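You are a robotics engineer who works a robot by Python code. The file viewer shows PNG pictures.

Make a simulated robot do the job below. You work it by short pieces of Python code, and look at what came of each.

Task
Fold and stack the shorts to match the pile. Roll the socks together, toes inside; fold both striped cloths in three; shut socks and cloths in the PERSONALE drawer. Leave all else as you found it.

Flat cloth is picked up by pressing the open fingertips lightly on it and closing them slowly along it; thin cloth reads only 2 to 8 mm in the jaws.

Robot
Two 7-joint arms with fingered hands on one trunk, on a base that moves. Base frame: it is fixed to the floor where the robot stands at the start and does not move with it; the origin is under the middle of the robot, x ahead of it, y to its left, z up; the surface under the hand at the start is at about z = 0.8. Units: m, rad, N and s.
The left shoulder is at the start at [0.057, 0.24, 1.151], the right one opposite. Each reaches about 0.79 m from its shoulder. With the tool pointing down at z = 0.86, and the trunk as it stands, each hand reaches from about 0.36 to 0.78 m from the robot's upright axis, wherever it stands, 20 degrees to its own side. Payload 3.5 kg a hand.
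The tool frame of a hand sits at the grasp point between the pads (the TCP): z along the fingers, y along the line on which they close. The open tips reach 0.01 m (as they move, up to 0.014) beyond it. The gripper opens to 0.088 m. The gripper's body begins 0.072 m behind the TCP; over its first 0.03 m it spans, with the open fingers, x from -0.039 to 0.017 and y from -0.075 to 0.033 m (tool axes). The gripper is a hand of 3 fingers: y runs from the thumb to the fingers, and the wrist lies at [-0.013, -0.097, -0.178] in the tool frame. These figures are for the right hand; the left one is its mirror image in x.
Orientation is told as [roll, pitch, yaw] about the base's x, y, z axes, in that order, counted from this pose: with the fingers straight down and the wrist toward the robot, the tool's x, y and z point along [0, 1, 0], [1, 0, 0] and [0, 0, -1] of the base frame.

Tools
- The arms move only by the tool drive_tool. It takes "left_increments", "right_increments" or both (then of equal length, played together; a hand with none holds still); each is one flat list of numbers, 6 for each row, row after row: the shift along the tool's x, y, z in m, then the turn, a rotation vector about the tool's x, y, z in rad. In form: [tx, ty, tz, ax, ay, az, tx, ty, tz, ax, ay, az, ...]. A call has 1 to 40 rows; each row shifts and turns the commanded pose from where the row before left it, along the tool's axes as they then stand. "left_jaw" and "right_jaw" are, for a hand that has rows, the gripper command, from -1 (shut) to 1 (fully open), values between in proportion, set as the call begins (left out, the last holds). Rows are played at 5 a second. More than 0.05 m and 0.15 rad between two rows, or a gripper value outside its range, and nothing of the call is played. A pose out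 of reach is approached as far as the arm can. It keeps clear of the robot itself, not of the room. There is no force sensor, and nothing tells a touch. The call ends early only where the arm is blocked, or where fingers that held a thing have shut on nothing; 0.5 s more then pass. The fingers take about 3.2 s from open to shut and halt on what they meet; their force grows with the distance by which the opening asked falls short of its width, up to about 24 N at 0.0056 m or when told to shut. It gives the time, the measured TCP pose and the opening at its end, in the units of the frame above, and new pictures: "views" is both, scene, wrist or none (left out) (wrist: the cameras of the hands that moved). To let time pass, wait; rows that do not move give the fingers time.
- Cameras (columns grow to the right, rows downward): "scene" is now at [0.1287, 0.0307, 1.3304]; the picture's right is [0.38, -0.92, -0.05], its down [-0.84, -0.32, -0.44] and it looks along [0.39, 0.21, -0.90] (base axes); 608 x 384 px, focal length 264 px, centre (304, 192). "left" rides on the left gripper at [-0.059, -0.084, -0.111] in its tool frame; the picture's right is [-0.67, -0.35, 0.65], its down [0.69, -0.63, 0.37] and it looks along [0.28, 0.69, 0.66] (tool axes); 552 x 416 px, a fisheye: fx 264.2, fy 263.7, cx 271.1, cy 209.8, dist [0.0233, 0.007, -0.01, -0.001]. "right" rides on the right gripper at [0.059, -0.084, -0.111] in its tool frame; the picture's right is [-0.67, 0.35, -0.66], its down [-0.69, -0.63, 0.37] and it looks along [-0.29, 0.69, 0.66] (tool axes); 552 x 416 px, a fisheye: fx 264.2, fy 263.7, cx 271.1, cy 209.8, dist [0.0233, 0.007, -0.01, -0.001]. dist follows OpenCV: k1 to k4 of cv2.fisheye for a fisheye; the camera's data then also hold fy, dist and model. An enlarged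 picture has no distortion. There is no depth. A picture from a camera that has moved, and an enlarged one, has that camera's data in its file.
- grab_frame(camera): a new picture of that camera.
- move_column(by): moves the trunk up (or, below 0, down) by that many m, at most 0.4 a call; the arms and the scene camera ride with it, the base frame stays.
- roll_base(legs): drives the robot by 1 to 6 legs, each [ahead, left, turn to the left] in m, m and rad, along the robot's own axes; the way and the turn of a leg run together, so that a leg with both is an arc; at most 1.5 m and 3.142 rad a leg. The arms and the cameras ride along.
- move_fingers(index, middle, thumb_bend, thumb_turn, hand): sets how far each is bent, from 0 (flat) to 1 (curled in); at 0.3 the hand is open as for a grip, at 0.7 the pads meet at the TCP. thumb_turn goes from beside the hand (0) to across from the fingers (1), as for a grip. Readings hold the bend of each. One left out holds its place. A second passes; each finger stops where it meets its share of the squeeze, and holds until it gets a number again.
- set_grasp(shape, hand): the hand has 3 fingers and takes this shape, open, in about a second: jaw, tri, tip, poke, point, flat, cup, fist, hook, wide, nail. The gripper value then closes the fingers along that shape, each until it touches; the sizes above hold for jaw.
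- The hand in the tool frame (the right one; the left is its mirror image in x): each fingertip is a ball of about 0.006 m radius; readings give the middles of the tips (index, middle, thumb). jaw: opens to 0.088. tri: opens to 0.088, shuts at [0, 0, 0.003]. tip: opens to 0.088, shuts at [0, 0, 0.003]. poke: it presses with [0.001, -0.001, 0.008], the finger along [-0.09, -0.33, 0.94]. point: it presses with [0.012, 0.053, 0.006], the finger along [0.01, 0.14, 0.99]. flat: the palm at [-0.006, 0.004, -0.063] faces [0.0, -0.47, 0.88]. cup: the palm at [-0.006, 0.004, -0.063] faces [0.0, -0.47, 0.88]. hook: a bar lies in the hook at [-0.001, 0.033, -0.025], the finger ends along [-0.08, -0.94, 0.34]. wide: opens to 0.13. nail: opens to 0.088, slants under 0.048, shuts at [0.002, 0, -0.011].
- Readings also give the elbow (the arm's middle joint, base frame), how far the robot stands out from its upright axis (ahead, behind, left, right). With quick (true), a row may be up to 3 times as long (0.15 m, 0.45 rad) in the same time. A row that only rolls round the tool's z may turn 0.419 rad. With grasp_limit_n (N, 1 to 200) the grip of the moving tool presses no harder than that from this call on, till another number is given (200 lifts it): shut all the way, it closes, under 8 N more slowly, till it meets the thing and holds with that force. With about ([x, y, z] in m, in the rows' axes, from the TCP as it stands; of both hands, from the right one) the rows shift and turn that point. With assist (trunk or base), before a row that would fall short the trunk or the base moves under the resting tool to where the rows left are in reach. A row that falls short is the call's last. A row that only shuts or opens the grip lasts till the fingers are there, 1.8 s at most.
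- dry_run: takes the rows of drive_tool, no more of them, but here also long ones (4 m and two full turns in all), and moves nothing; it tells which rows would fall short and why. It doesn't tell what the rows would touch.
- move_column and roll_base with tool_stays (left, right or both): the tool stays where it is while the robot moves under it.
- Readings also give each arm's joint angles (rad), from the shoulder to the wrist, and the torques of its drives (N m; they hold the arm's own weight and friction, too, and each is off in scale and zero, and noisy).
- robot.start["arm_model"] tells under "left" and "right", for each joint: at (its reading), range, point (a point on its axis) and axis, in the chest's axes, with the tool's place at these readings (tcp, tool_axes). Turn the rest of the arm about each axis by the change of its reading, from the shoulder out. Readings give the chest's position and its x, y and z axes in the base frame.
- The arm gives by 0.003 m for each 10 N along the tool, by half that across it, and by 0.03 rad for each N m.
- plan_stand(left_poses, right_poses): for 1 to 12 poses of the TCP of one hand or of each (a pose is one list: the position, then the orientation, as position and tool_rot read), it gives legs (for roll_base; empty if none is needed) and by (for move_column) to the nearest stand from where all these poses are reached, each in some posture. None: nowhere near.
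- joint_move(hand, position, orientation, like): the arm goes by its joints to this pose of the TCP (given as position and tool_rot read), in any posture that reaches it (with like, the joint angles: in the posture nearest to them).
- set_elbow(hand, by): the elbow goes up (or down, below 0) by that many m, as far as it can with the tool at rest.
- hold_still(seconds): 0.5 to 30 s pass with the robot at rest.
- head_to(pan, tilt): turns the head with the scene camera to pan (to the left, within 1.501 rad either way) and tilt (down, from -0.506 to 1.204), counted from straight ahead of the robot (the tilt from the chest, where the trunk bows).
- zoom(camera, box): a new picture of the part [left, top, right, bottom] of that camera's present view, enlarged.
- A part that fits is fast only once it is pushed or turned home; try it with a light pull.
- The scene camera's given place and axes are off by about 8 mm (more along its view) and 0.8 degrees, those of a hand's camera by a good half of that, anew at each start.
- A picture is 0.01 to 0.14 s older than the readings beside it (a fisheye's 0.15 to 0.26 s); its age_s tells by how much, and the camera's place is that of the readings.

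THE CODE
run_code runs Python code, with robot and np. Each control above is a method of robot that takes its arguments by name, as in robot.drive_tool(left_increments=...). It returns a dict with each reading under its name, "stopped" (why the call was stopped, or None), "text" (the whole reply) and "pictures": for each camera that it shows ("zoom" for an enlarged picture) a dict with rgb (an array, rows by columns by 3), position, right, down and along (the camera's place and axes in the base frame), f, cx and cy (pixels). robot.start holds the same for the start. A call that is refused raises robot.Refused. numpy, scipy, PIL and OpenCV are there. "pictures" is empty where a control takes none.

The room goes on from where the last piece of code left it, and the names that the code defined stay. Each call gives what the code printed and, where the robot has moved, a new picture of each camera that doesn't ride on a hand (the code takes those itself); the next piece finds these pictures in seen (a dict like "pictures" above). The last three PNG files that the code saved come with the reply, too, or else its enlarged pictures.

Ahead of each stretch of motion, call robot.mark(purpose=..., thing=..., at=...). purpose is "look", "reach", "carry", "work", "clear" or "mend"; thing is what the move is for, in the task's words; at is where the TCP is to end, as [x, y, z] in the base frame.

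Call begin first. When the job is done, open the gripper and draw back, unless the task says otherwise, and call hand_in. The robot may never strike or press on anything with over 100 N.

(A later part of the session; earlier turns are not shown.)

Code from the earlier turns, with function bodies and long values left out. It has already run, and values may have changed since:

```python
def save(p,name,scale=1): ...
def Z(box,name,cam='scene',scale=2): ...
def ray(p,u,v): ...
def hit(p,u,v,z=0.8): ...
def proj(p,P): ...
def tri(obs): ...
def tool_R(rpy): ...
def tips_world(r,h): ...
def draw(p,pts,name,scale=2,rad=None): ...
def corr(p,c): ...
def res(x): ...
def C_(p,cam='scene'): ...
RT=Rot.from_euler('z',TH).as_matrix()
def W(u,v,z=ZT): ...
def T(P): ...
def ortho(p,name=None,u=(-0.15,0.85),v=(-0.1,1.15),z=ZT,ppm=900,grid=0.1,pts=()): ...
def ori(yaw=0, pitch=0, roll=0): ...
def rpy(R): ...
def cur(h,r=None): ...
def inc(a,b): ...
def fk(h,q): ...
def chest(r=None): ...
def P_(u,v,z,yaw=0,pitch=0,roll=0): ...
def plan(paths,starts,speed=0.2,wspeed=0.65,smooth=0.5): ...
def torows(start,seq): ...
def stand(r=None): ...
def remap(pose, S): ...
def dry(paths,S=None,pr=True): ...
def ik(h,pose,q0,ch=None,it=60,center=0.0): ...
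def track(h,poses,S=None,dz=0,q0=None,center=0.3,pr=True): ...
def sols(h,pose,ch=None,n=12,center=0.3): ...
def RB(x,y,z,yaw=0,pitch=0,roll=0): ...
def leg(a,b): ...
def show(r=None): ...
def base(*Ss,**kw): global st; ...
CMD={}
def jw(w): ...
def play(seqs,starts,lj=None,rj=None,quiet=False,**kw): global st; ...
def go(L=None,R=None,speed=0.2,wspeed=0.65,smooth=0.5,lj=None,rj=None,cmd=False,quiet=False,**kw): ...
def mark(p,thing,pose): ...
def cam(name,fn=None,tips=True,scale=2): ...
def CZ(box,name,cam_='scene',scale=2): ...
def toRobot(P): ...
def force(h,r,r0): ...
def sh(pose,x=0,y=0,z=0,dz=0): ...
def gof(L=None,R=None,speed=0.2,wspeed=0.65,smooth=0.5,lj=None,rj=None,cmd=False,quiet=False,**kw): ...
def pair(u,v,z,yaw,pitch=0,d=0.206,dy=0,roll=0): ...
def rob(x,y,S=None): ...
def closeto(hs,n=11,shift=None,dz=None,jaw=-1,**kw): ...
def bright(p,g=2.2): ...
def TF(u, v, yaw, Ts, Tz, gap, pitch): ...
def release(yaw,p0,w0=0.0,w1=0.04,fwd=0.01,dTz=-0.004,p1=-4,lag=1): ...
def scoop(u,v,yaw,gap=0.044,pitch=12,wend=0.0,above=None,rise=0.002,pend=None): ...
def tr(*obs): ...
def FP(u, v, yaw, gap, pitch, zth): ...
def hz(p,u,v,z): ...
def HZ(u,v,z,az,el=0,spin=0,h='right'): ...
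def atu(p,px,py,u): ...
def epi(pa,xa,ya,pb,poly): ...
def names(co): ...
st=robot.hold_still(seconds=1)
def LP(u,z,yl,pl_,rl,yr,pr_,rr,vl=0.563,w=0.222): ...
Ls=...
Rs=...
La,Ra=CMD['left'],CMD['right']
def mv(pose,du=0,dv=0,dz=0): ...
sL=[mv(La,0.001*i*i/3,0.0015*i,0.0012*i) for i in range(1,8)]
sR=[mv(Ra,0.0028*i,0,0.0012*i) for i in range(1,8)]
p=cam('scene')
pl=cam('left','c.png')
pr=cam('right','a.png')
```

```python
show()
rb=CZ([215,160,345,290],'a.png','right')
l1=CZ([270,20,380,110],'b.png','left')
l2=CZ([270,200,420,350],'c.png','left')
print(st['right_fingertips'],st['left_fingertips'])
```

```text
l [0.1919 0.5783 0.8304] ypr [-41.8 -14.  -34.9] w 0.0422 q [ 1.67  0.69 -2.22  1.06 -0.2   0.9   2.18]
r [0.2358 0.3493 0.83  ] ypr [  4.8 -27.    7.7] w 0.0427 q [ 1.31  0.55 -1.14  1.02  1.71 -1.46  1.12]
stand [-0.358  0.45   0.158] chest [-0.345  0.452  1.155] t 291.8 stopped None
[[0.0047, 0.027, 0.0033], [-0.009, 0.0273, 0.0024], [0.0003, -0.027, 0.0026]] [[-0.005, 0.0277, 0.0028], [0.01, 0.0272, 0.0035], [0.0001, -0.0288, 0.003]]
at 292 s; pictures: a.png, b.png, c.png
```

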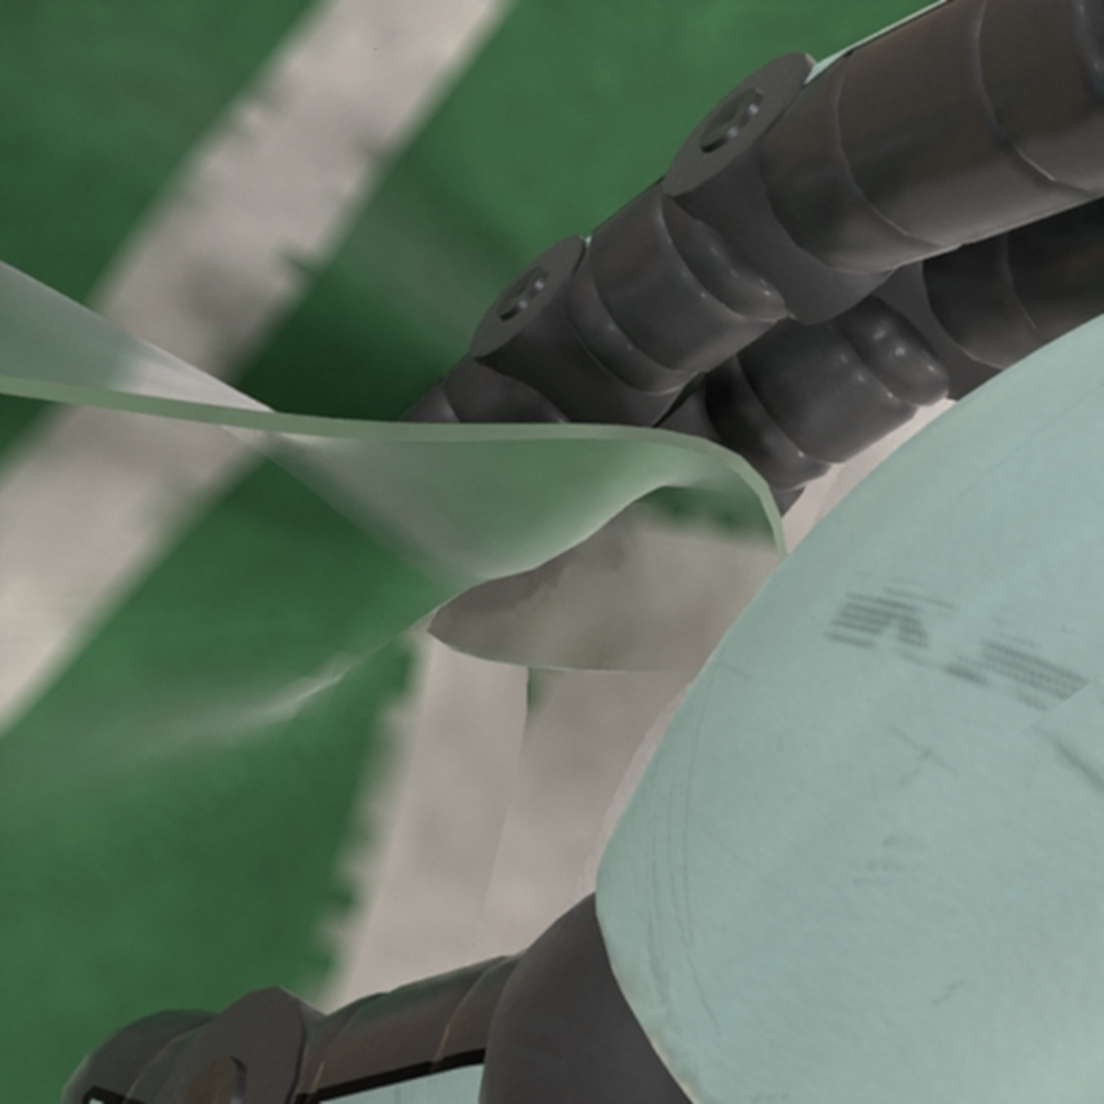

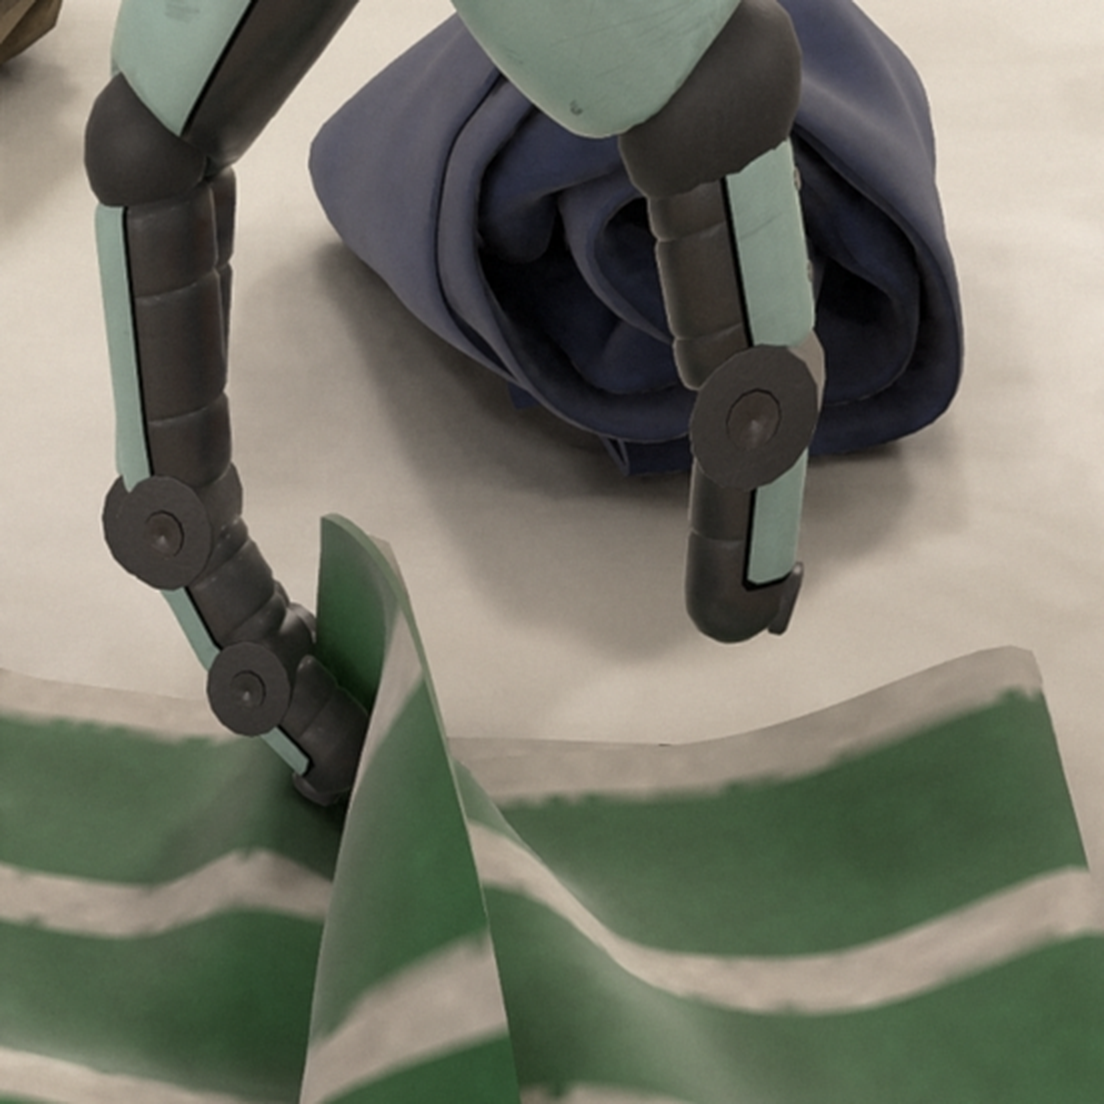

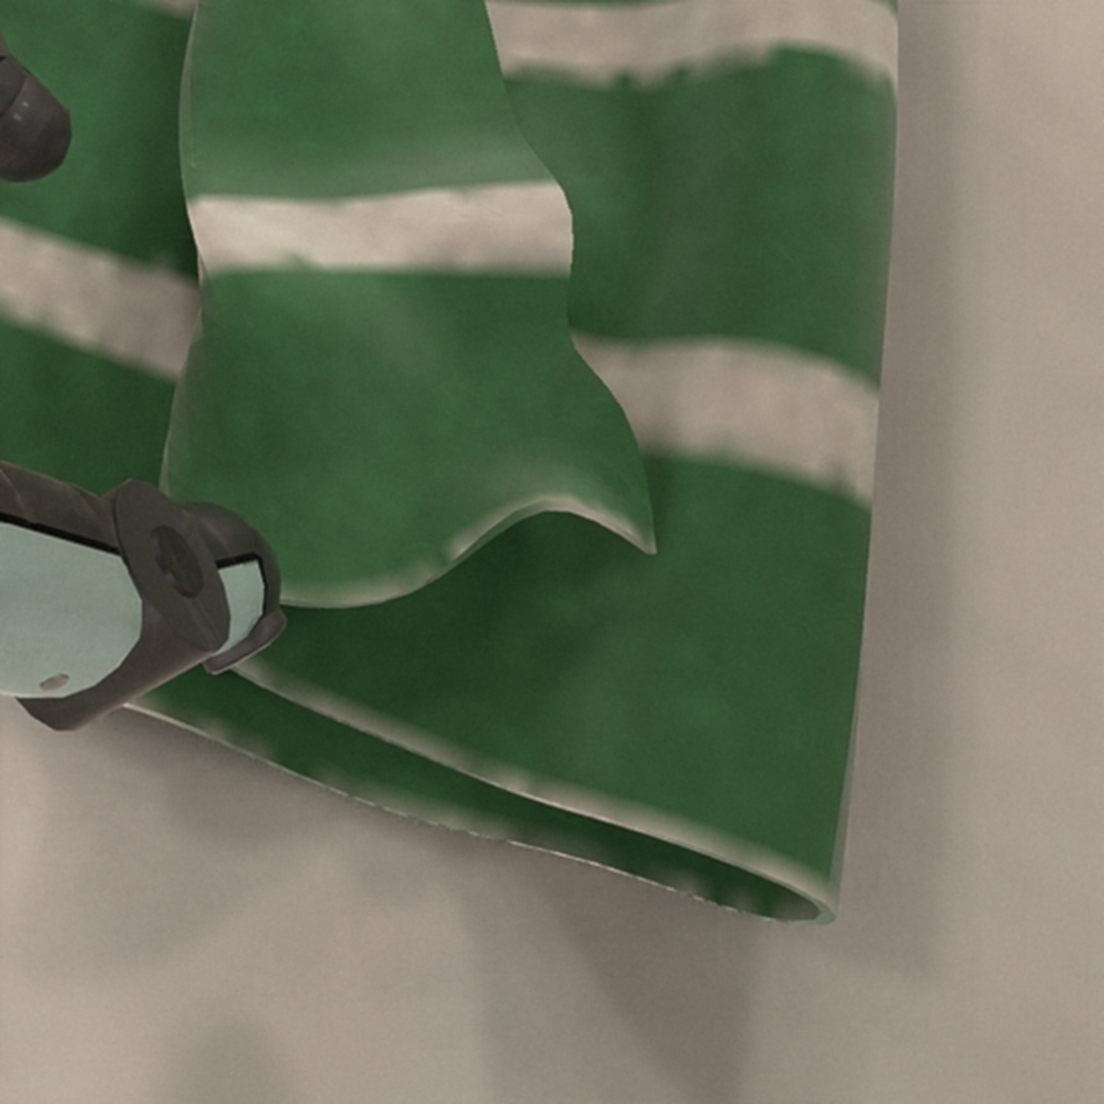

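```python
hb=CZ([215,165,395,300],'a.png','scene')
print('C',tr((hb,345,527),(l2,654,553)))
print('edge s1a',tr((hb,408,491),(l2,570,275)),'s1b',tr((hb,430,484),(l2,558,185)))
print('crease s1',tr((hb,368,414),(l2,203,275)))
print('fold left end',tr((hb,271,580),(l2,835,918)))
print('edge s2',tr((hb,517,455),(pl,693,377)),'crease s2',tr((hb,484,393),(pl,610,372)))
print('edge s3',tr((hb,617,405),(pl,676,285)),tr((hb,617,405),(pr,163,362)),'crease s3',tr((hb,588,357),(pr,186,270)))
print('fold right end',tr((hb,962,443),(pr,490,736)),tr((hb,962,443),(pl,767,143)))
print('fold s3',tr((hb,622,531),(pr,35,515)),'fold s4',tr((hb,738,508),(pr,163,610)),'fold s5',tr((hb,849,472),(pr,315,685)))
print('far right',tr((pl,405,130),(pr,758,205)),'far left',hz(hb,296,135,0.803))
```

```text
C (array([0.134, 0.567, 0.811]), array([0.001, 0.001]))
edge s1a (array([0.15 , 0.542, 0.813]), array([0.0009, 0.0009])) s1b (array([0.153, 0.533, 0.813]), array([0.0002, 0.0002]))
crease s1 (array([0.185, 0.562, 0.819]), array([0.0005, 0.0005]))
fold left end (array([0.111, 0.593, 0.811]), array([0.0003, 0.0003]))
edge s2 (array([0.173, 0.497, 0.805]), array([0.0001, 0.0001])) crease s2 (array([0.203, 0.513, 0.81 ]), array([0.0004, 0.0004]))
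edge s3 (array([0.195, 0.454, 0.809]), array([0.0008, 0.0008])) (array([0.195, 0.453, 0.81 ]), array([0.0004, 0.0004])) crease s3 (array([0.218, 0.466, 0.815]), array([0.0003, 0.0003]))
fold right end (array([0.176, 0.302, 0.807]), array([0.0018, 0.0018])) (array([0.175, 0.304, 0.813]), array([0.0025, 0.0025]))
fold s3 (array([0.132, 0.452, 0.811]), array([0.0003, 0.0003])) fold s4 (array([0.143, 0.403, 0.809]), array([0.0001, 0.0001])) fold s5 (array([0.158, 0.355, 0.812]), array([0.0001, 0.0001]))
far right (array([0.432, 0.344, 0.795]), array([0.0006, 0.0006])) far left [0.379 0.624 0.803]
at 292 s; pictures: a.png
```

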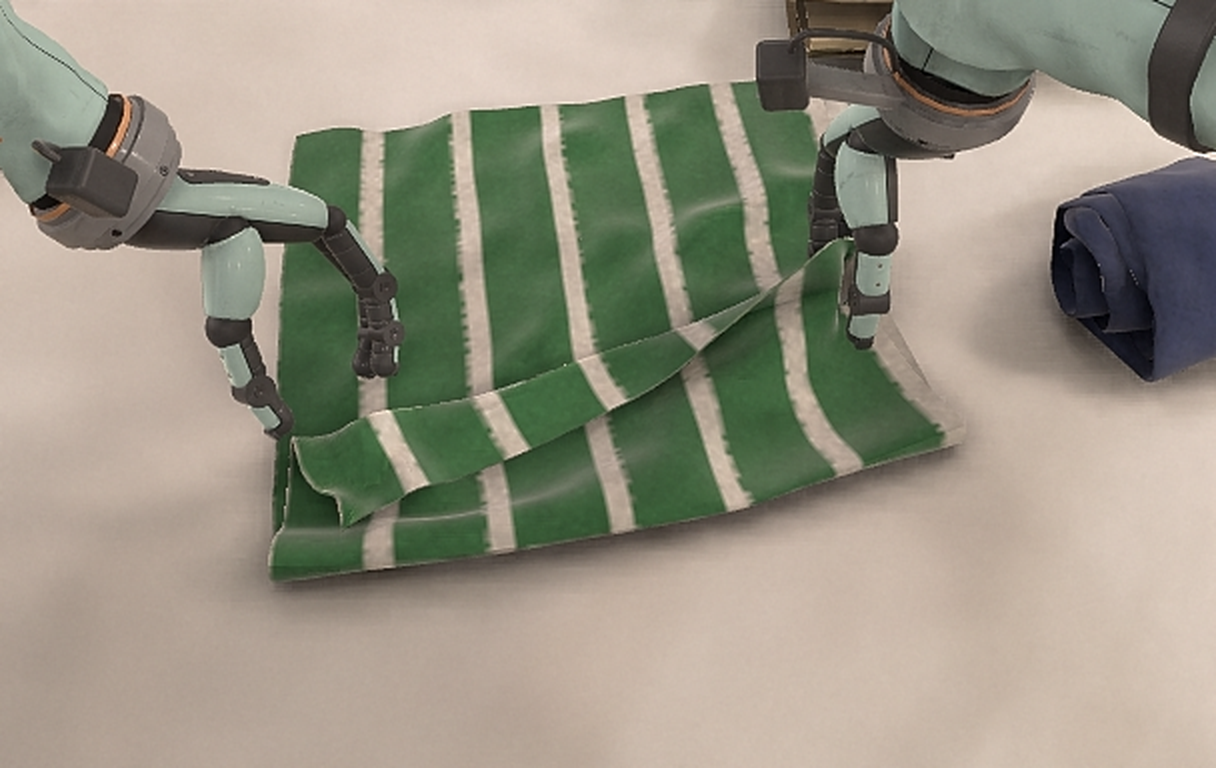

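```python
def epi(pa,xa,ya,pb,poly):
    best=None
    for (x0,y0),(x1,y1) in zip(poly[:-1],poly[1:]):
        for t in np.linspace(0,1,25):
            P,e_=tri([(pa,xa/2,ya/2),(pb,(x0+(x1-x0)*t)/2,(y0+(y1-y0)*t)/2)])
            if best is None or sum(e_)<best[0]: best=(round(float(sum(e_)),4),T(P).round(3))
    return best
hz2=CZ([228,228,278,272],'a.png','scene')
for q in [(654,553),(555,503),(450,560),(380,598),(285,603)]: print('flap',epi(l2,*q,hb,[(345,527),(338,495),(318,488),(300,465),(293,438)]))
for q in [(700,845),(540,795),(380,740),(240,670)]: print('top',epi(l2,*q,hb,[(273,578),(273,540),(287,525),(289,490),(291,445)]))
def TH_(u,v,z,yaw,pitch,roll,gap):
    R=ori(yaw,pitch,roll); return (W(u,v,z)-R@np.array([0,-(gap+0.012)/2,0.003]),R)
for yw,pt,rl in [(-75,25,-20),(-80,30,-15),(-70,25,-25)]:
    ps=[TH_(0.16,0.63,0.84,yw,pt,rl,0.06),TH_(0.158,0.61,0.814,yw,pt,rl,0.06),TH_(0.163,0.56,0.815,yw,pt,rl,0.06),TH_(0.21,0.555,0.82,yw,pt,rl,0.06),TH_(0.235,0.45,0.815,yw,pt,rl,0.06)]
    print(dry({'left':ps},pr=False)); track('left',ps[::2])
```

```text
flap (0.0014, array([0.14 , 0.58 , 0.844]))
flap (0.0, array([0.144, 0.569, 0.817]))
flap (0.0, array([0.15 , 0.572, 0.793]))
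flap (0.0004, array([0.157, 0.587, 0.823]))
flap (0.0, array([0.165, 0.577, 0.765]))
top (0.0, array([0.125, 0.594, 0.818]))
top (0.0002, array([0.136, 0.594, 0.806]))
top (0.0, array([0.151, 0.594, 0.801]))
top (0.0, array([0.166, 0.595, 0.806]))
left hand would fall short: row 5 (row 5: the arm is stretched; short by 0.06 m and 0.0 rad; the last pose is in reach with the trunk moved by -0.1 m; with assist the robot looks for a place from which the rows are in reach)
l [ 1.1   0.87 -1.18  1.08 -0.89  1.29  1.4 ] err 0.000 0.000 elbow [0.03 0.6  1.06] wrist [0.3  0.6  0.96]
l [ 1.12  0.71 -1.2   1.03 -0.89  1.16  1.47] err 0.000 0.000 elbow [0.06 0.57 1.04] wrist [0.33 0.54 0.94]
l [ 1.37  0.11 -1.2   0.07 -0.93  1.49  1.2 ] err 0.019 0.030 elbow [0.15 0.39 1.06] wrist [0.41 0.45 0.95]
left hand would fall short: row 5 (row 5: the arm is stretched; short by 0.053 m and 0.0 rad; the last pose is in reach with the trunk moved by -0.1 m; with assist the robot looks for a place from which the rows are in reach)
l [ 1.06  0.87 -1.13  1.09 -0.87  1.33  1.25] err 0.000 0.000 elbow [0.02 0.6  1.05] wrist [0.29 0.61 0.96]
l [ 1.08  0.71 -1.15  1.04 -0.87  1.19  1.32] err 0.000 0.000 elbow [0.05 0.57 1.03] wrist [0.32 0.54 0.93]
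l [ 1.35  0.13 -1.18  0.1  -0.9   1.51  1.06] err 0.017 0.026 elbow [0.14 0.4  1.05] wrist [0.4  0.46 0.94]
left hand would fall short: row 5 (row 5: the arm is stretched; short by 0.072 m and 0.0 rad; the last pose is in reach with the trunk moved by -0.1 m; with assist the robot looks for a place from which the rows are in reach)
l [ 1.1   0.85 -1.18  1.04 -0.85  1.31  1.45] err 0.000 0.000 elbow [0.03 0.6  1.06] wrist [0.3  0.61 0.96]
l [ 1.11  0.69 -1.2   0.99 -0.85  1.18  1.51] err 0.000 0.000 elbow [0.06 0.57 1.04] wrist [0.33 0.54 0.93]
l [ 1.37  0.1  -1.19  0.03 -0.91  1.5   1.25] err 0.023 0.035 elbow [0.15 0.39 1.05] wrist [0.4  0.46 0.95]
at 292 s; pictures: scene, a.png
```

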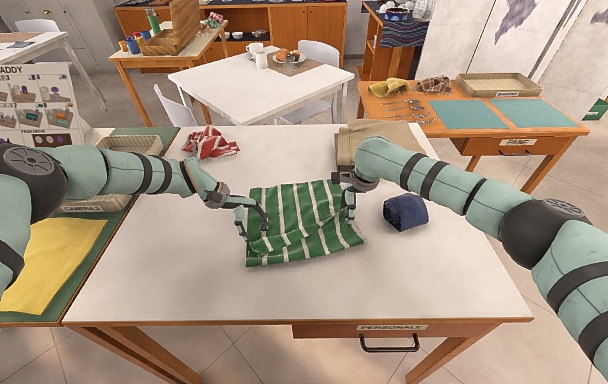

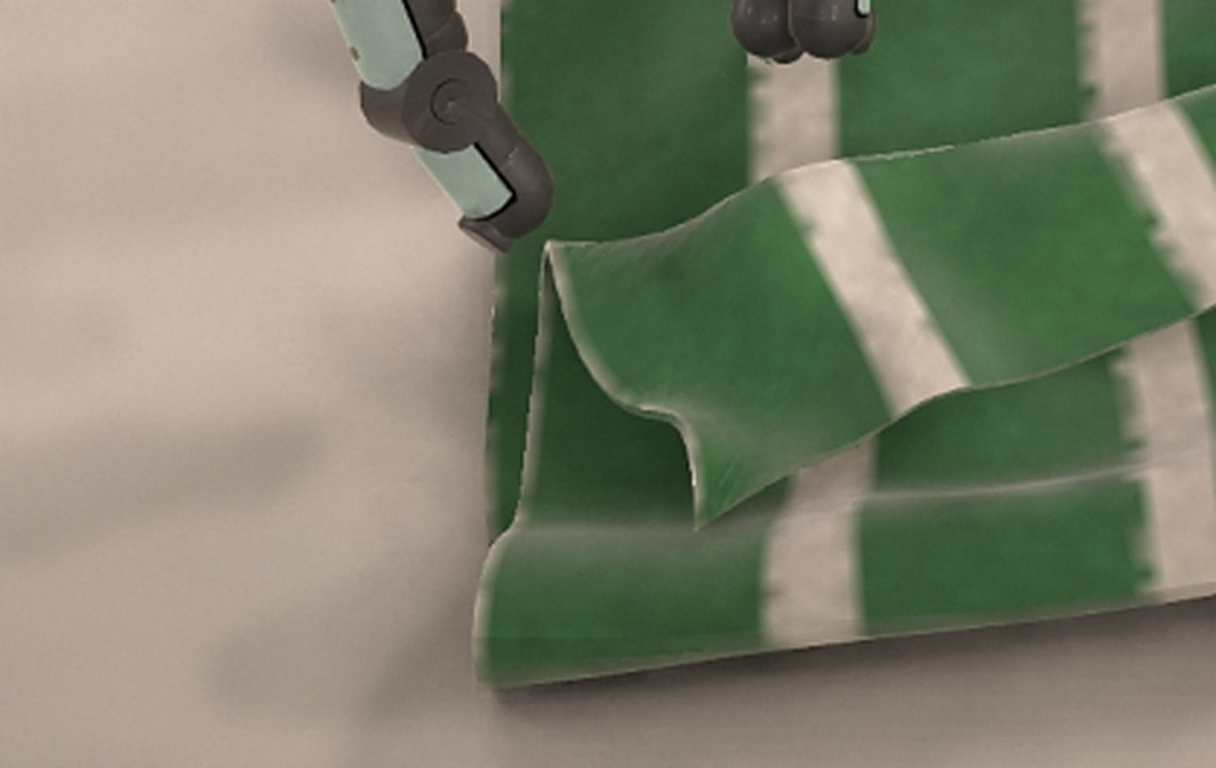

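```python
g0=0.0427
Rs=[TH_(0.206,0.346,0.822,7,-10,4,g0),TH_(0.203,0.344,0.8078,8,1,0,g0),TH_(0.165,0.355,0.8078,-1,1,0,g0)]
Ls=[mv(CMD['left'],-0.003,0.006,0.022),TH_(0.162,0.625,0.86,-60,8,-26,g0),TH_(0.158,0.635,0.845,-72,22,-18,g0)]
mark('mend','green striped cloth',Rs[-1])
s0=st
gof(Ls,Rs,speed=[0.06,0.04,0.04],wspeed=0.5,smooth=0.25,cmd=True)
hb0=CZ([215,165,395,300],'c.png','scene')
seq=[TH_(0.165,0.355,0.8078,-1,1+0.35*i,0,min(0.086,g0+0.0055*i)) for i in range(1,10)]
play({'right':seq},dict(CMD),rj=jw(0.086))
p=cam('scene')
hb=CZ([215,165,395,300],'a.png','scene')
pl=cam('left','b.png')
```

```text
l [0.1652 0.6131 0.8566] ypr [-71.7  22.1 -17.7] w 0.0425 q [ 1.4   0.99 -1.78  1.25 -0.26  1.02  1.22]
r [0.1907 0.3545 0.8114] ypr [-1.2  0.9 -0.3] w 0.0425 q [ 1.12  0.7  -1.22  1.69  0.93 -1.48  1.8 ]
stand [-0.358  0.45   0.158] chest [-0.346  0.452  1.155] t 295.6 stopped None
err {'l': array([-1.2,  0.9, -1.3]), 'r': array([-1.6, -0. ,  0.1])}
l [0.1652 0.613  0.8568] ypr [-71.7  22.1 -17.7] w 0.0425 q [ 1.4   0.99 -1.78  1.25 -0.26  1.02  1.22]
r [0.2122 0.3541 0.8131] ypr [-1.2  4.2 -0.4] w 0.0842 q [ 1.12  0.68 -1.22  1.63  0.86 -1.43  1.78]
stand [-0.358  0.45   0.158] chest [-0.345  0.452  1.155] t 297.7 stopped None
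err {'r': array([-1.4, -0. , -1.2])}
at 298 s; pictures: scene, c.png, a.png, b.png
```

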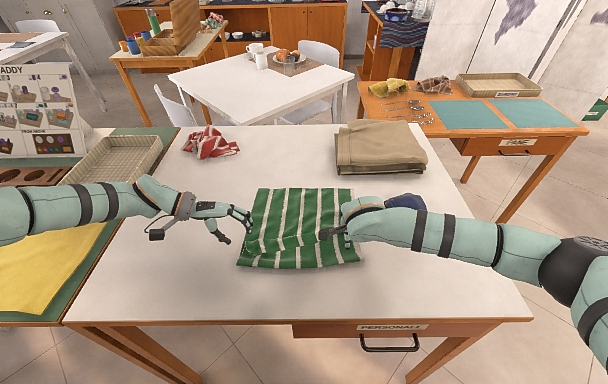

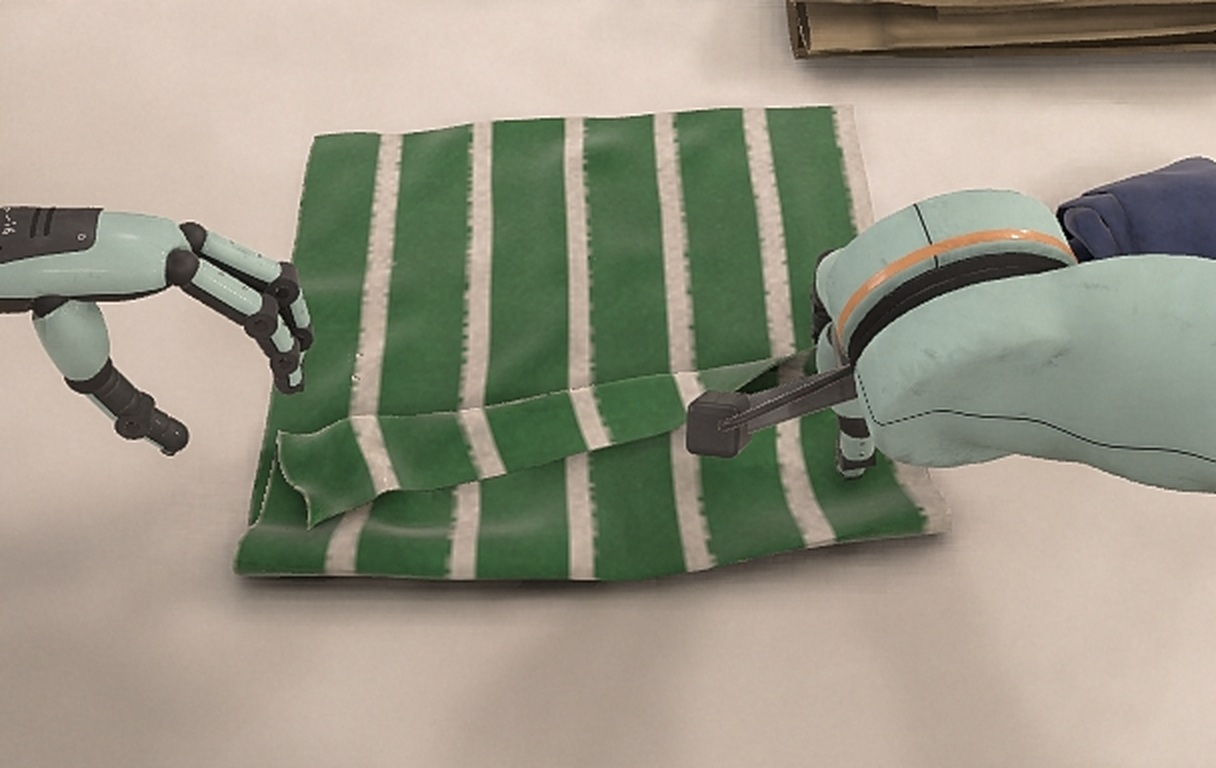

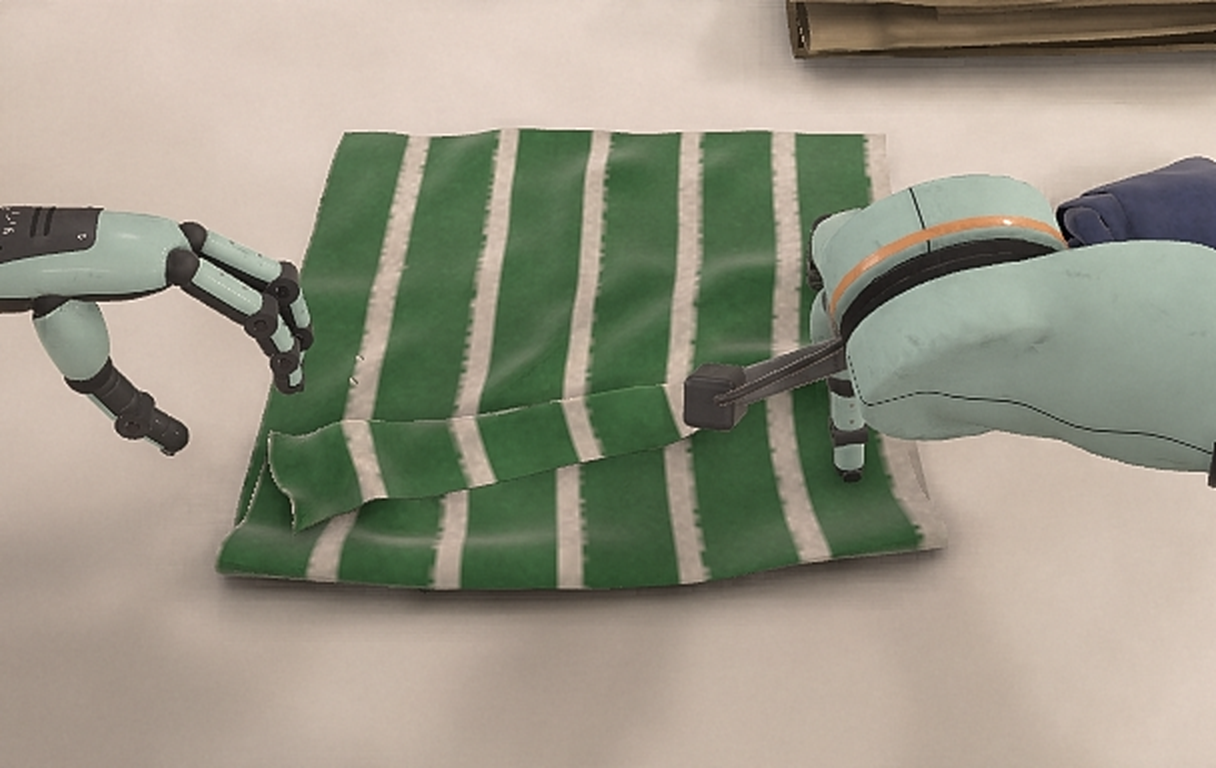

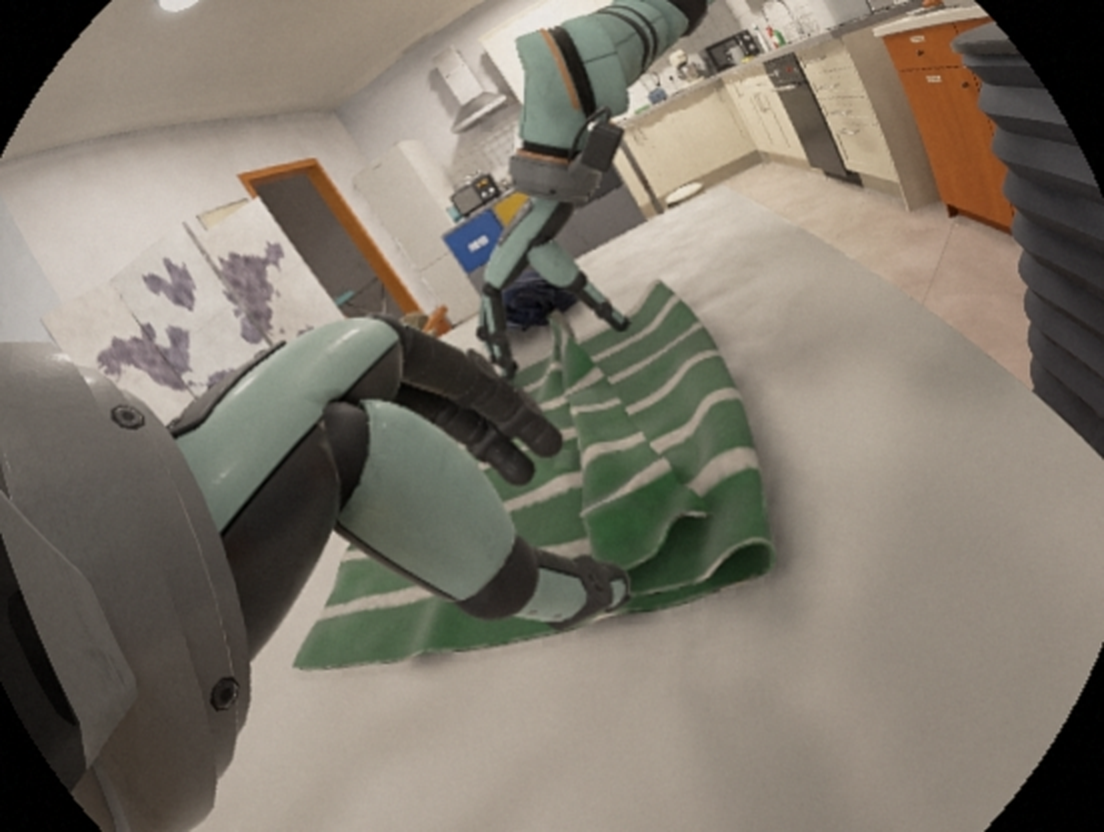

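```python
l2=CZ([265,175,405,315],'a.png','left')
hz2=CZ([222,222,322,285],'b.png','scene')
```

```text
at 298 s; pictures: a.png, b.png
```

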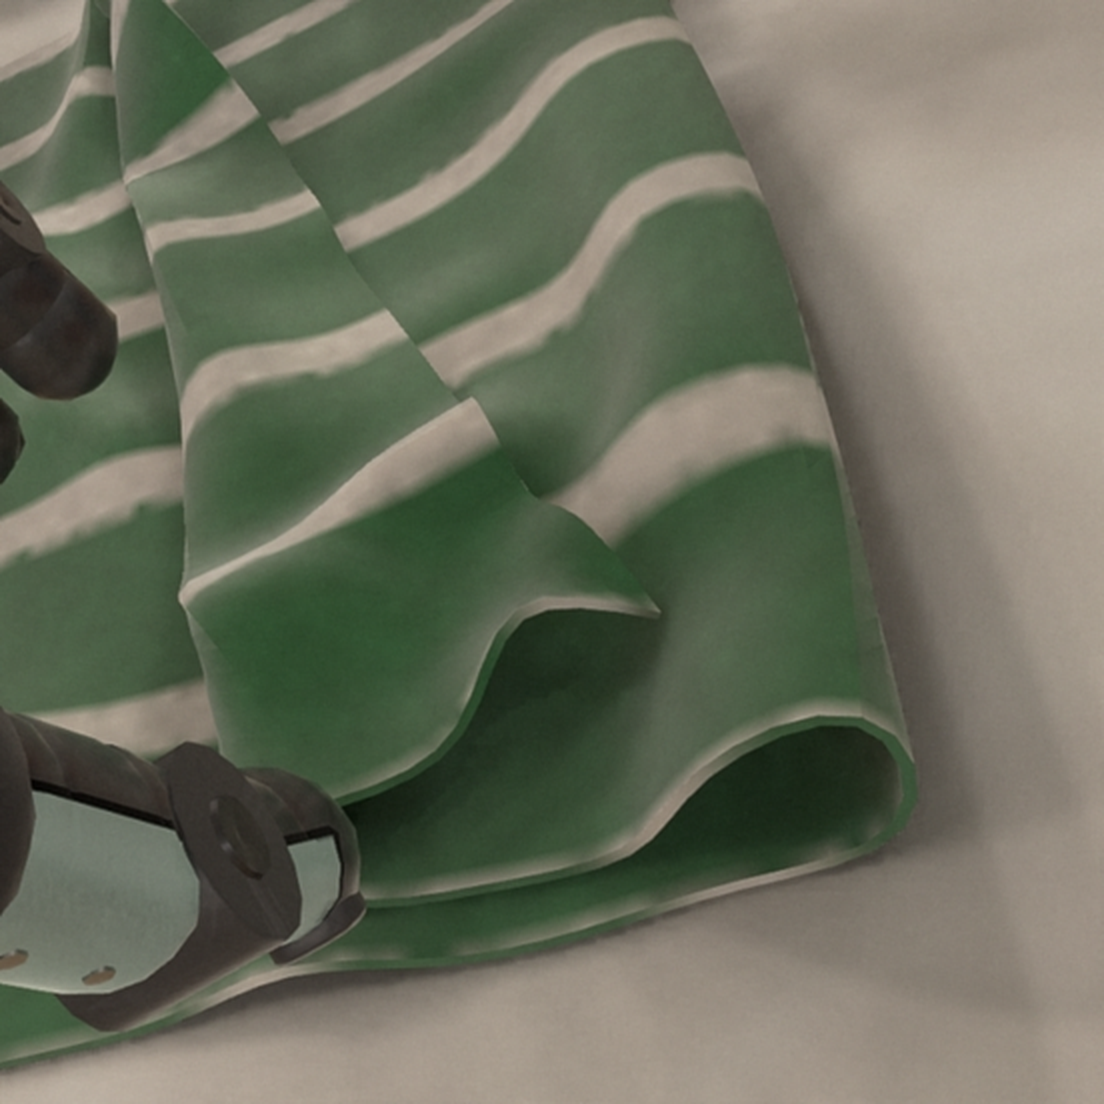

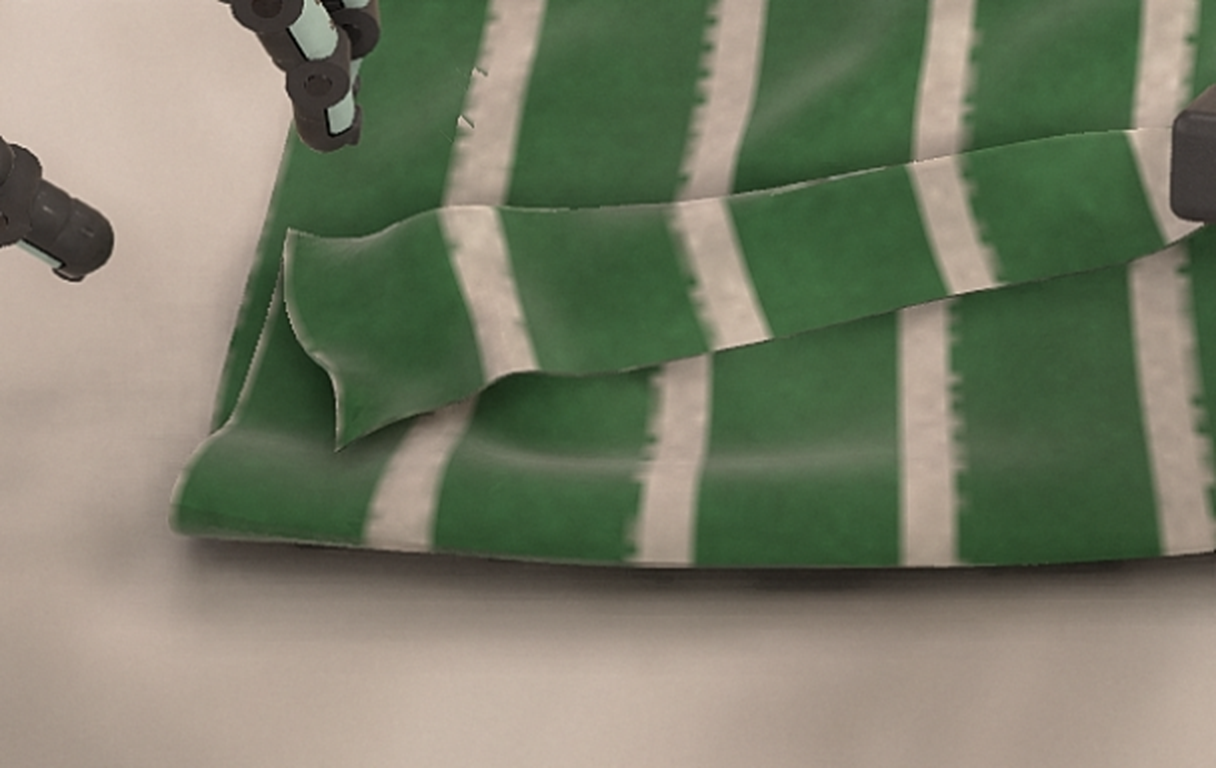

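```python
print('C',tr((l2,659,612),(hz2,337,450)))
for q in [(545,602),(495,645),(445,745),(350,800)]: print('flap',epi(l2,*q,hz2,[(337,450),(336,380),(300,335),(286,290),(289,230)]))
for q in [(830,712),(720,765),(630,850),(500,885),(380,903)]: print('top',epi(l2,*q,hz2,[(172,510),(190,460),(230,420),(262,335),(283,260)]))
print('crease s1',tr((l2,182,600),(hz2,440,210)),'edge s1',tr((l2,500,445),(hz2,487,385)))
print('crease s2',tr((l2,185,410),(hz2,695,200)),'edge s2',tr((l2,395,322),(hz2,742,345)))
print('crease s3',tr((l2,150,240),(hz2,935,160)),'edge s3',tr((l2,313,198),(hz2,973,292)))
print('crease s4',tr((l2,127,180),(hz2,1130,131)))
print(T(tips_world(st,'left')).round(3),T(tips_world(st,'right')).round(4))
```

```text
C (array([0.131, 0.588, 0.81 ]), array([0.0001, 0.0001]))
flap (0.0, array([0.141, 0.588, 0.817]))
flap (0.0002, array([0.146, 0.592, 0.817]))
flap (0.0, array([0.155, 0.597, 0.812]))
flap (0.0002, array([0.164, 0.602, 0.813]))
top (0.0002, array([0.118, 0.614, 0.819]))
top (0.0002, array([0.129, 0.613, 0.815]))
top (0.0, array([0.14 , 0.611, 0.806]))
top (0.0004, array([0.153, 0.61 , 0.805]))
top (0.0002, array([0.166, 0.608, 0.805]))
crease s1 (array([0.18 , 0.572, 0.821]), array([0.0004, 0.0004])) edge s1 (array([0.143, 0.559, 0.815]), array([0.0003, 0.0003]))
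crease s2 (array([0.187, 0.522, 0.813]), array([0.0001, 0.0001])) edge s2 (array([0.157, 0.511, 0.806]), array([0.0003, 0.0003]))
crease s3 (array([0.195, 0.473, 0.816]), array([0.0001, 0.0001])) edge s3 (array([0.169, 0.465, 0.806]), array([0.0002, 0.0002]))
crease s4 (array([0.206, 0.432, 0.809]), array([0.0003, 0.0003]))
[[0.168 0.586 0.866]
 [0.182 0.589 0.861]
 [0.156 0.637 0.843]] [[0.2606 0.3583 0.8151]
 [0.2613 0.3446 0.8127]
 [0.1625 0.3549 0.8076]]
at 298 s; pictures: none, as the robot has not moved
```

```python
gp=0.07; o_=(-76,27,-16,gp)
mark('mend','green striped cloth',P_(0.22,0.53,0.83))
gof([TH_(0.147,0.635,0.826,*o_),TH_(0.145,0.618,0.8128,*o_)],lj=jw(gp),speed=[0.03,0.025],smooth=0.3,cmd=True)
print(T(tips_world(st,'left')).round(4))
gof([TH_(0.147,0.575,0.8125,*o_),TH_(0.154,0.558,0.821,*o_)],speed=0.04,smooth=0.2,cmd=True,quiet=True)
hz2=CZ([215,195,345,285],'b.png','scene')
gof([TH_(0.178,0.556,0.828,*o_),TH_(0.203,0.556,0.819,*o_),TH_(0.222,0.556,0.8128,*o_)],speed=0.05,smooth=0.2,cmd=True)
hb=CZ([215,165,395,300],'a.png','scene')
pl=cam('left','c.png')
```

```text
l [0.1538 0.5855 0.8328] ypr [-76.   27.2 -15.9] w 0.071 q [ 1.31  0.92 -1.71  1.22 -0.25  1.04  1.08]
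r [0.2122 0.3541 0.813 ] ypr [-1.2  4.2 -0.4] w 0.0864 q [ 1.12  0.68 -1.22  1.63  0.86 -1.43  1.78]
stand [-0.358  0.45   0.158] chest [-0.345  0.452  1.155] t 299.8 stopped None
err {'l': array([-0.5,  1.5, -1.2])}
[[0.1578 0.5477 0.8497]
 [0.1706 0.5495 0.847 ]
 [0.1444 0.6207 0.8113]]
l [0.2312 0.523  0.8323] ypr [-76.   27.2 -15.9] w 0.071 q [ 1.36  0.5  -1.72  0.55 -0.33  1.35  1.08]
r [0.2122 0.3537 0.8129] ypr [-1.2  4.2 -0.4] w 0.077 q [ 1.12  0.68 -1.22  1.63  0.86 -1.43  1.78]
stand [-0.358  0.45   0.158] chest [-0.345  0.451  1.155] t 305.0 stopped None
err {'l': array([-0.1,  0.9, -1.7])}
at 306 s; pictures: scene, b.png, a.png, c.png
```

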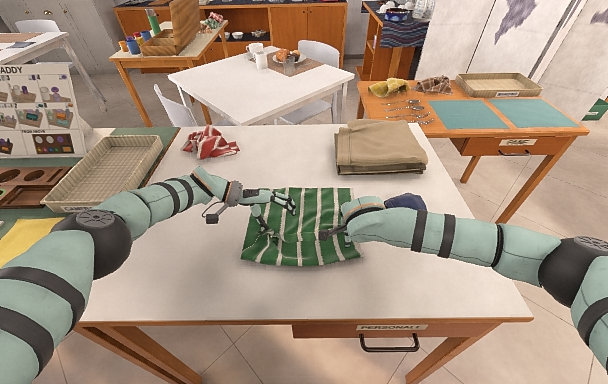

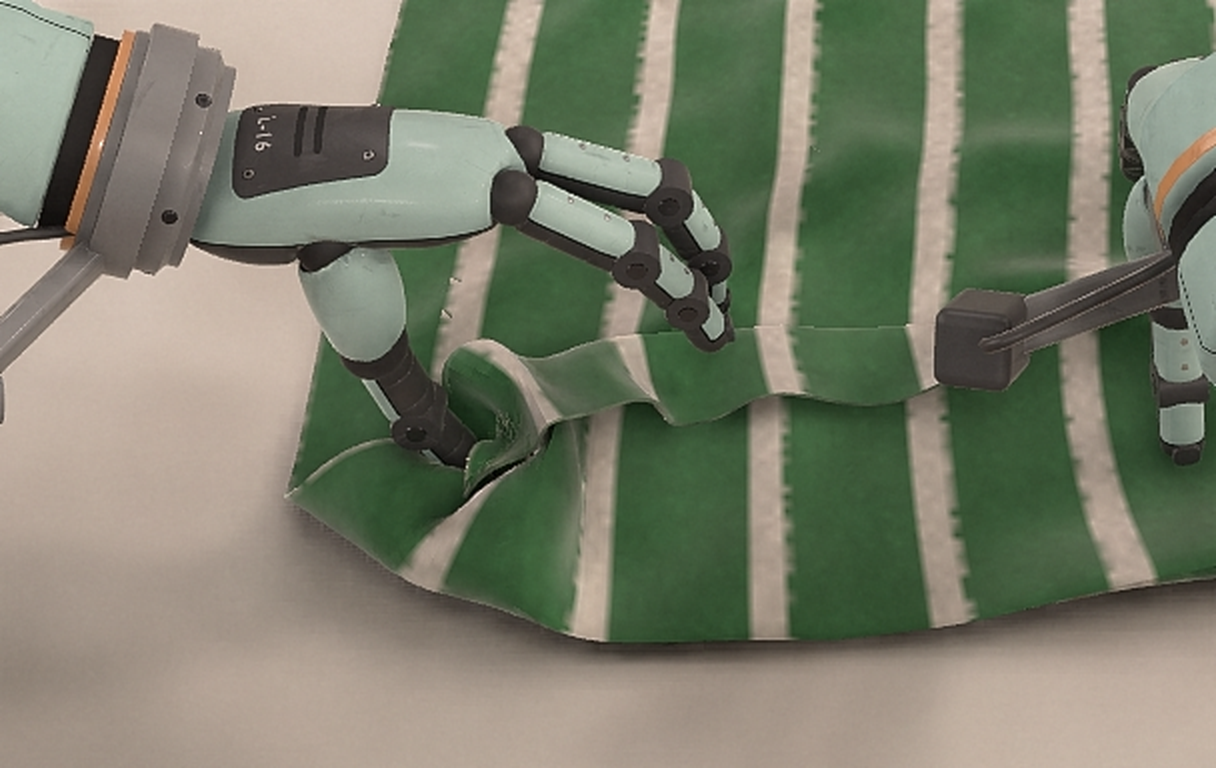

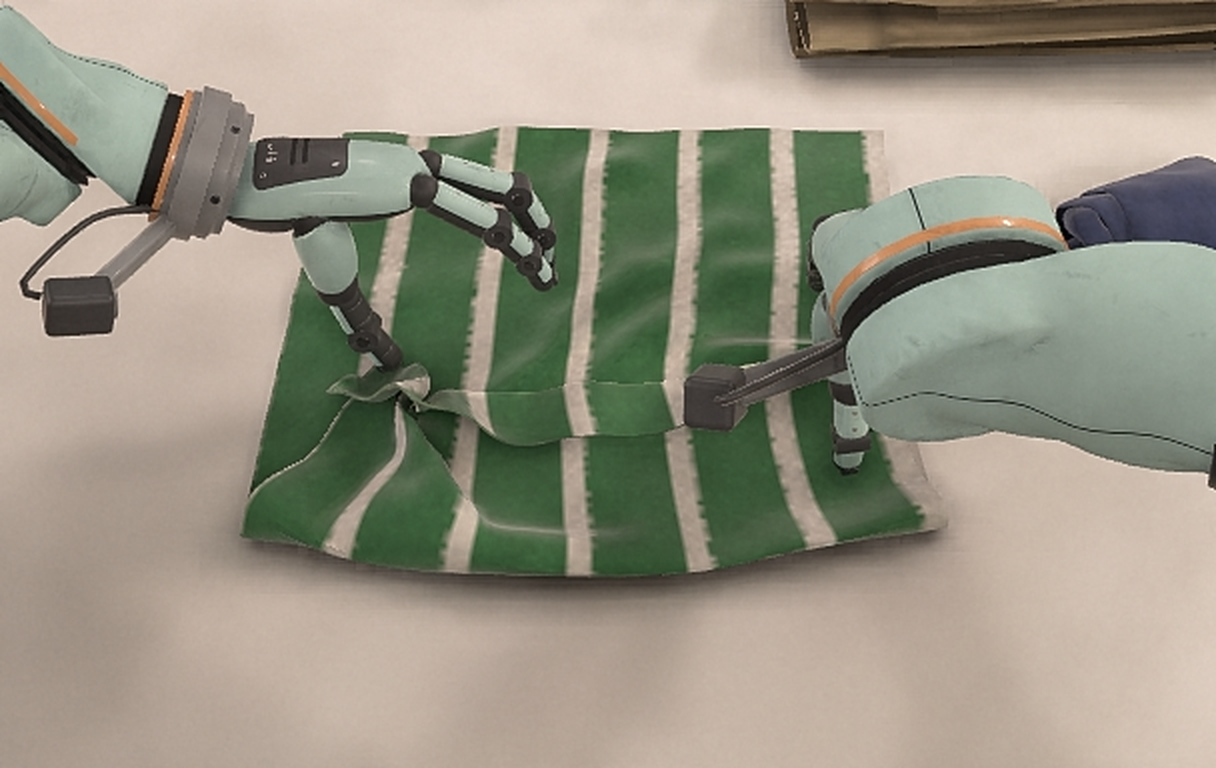

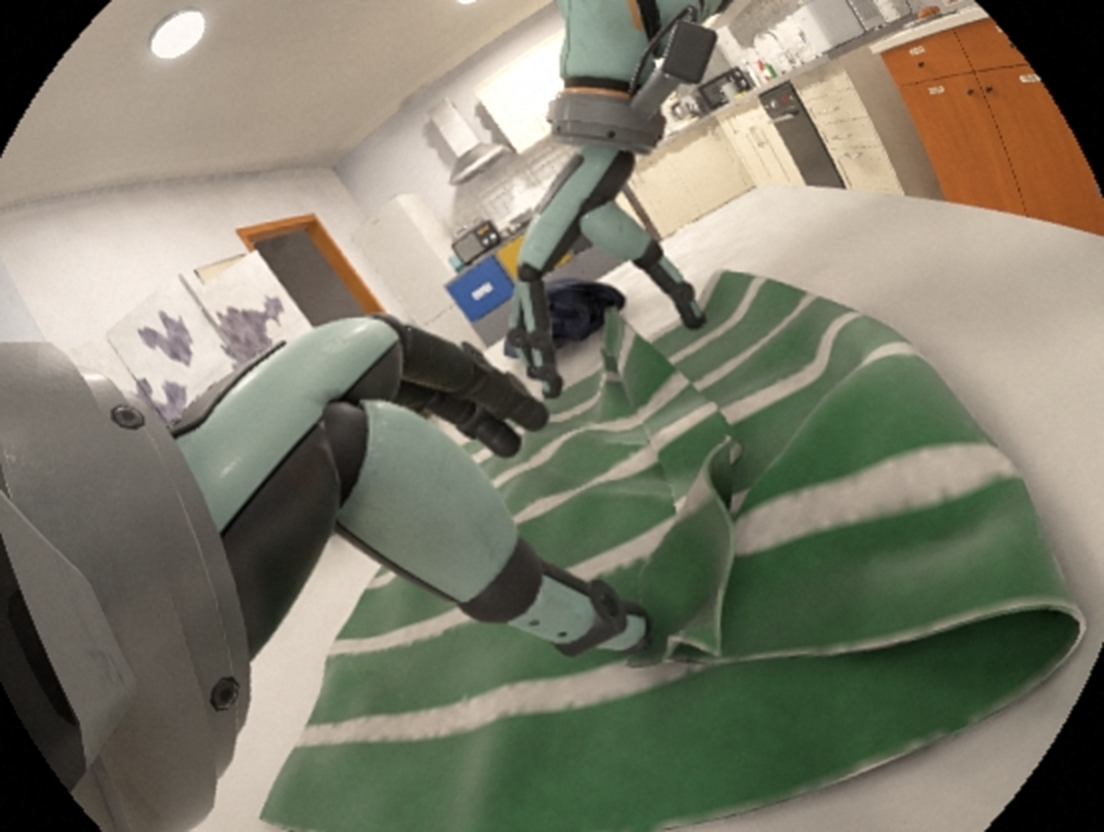

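```python
l2=CZ([280,205,400,350],'a.png','left')
hz2=CZ([240,205,320,265],'b.png','scene')
pr=cam('right','c.png')
print(st['right_fingertips'],st['right_bend'],T(tips_world(st,'left')).round(3))
```

```text
[[0.0052, 0.0483, 0.0015], [-0.0085, 0.0491, 0.0041], [0.0005, -0.0472, 0.0006]] [0.31, 0.3, 0.38, 0.97] [[0.235 0.485 0.849]
 [0.248 0.487 0.847]
 [0.222 0.558 0.811]]
at 310 s; pictures: a.png, b.png, c.png
```

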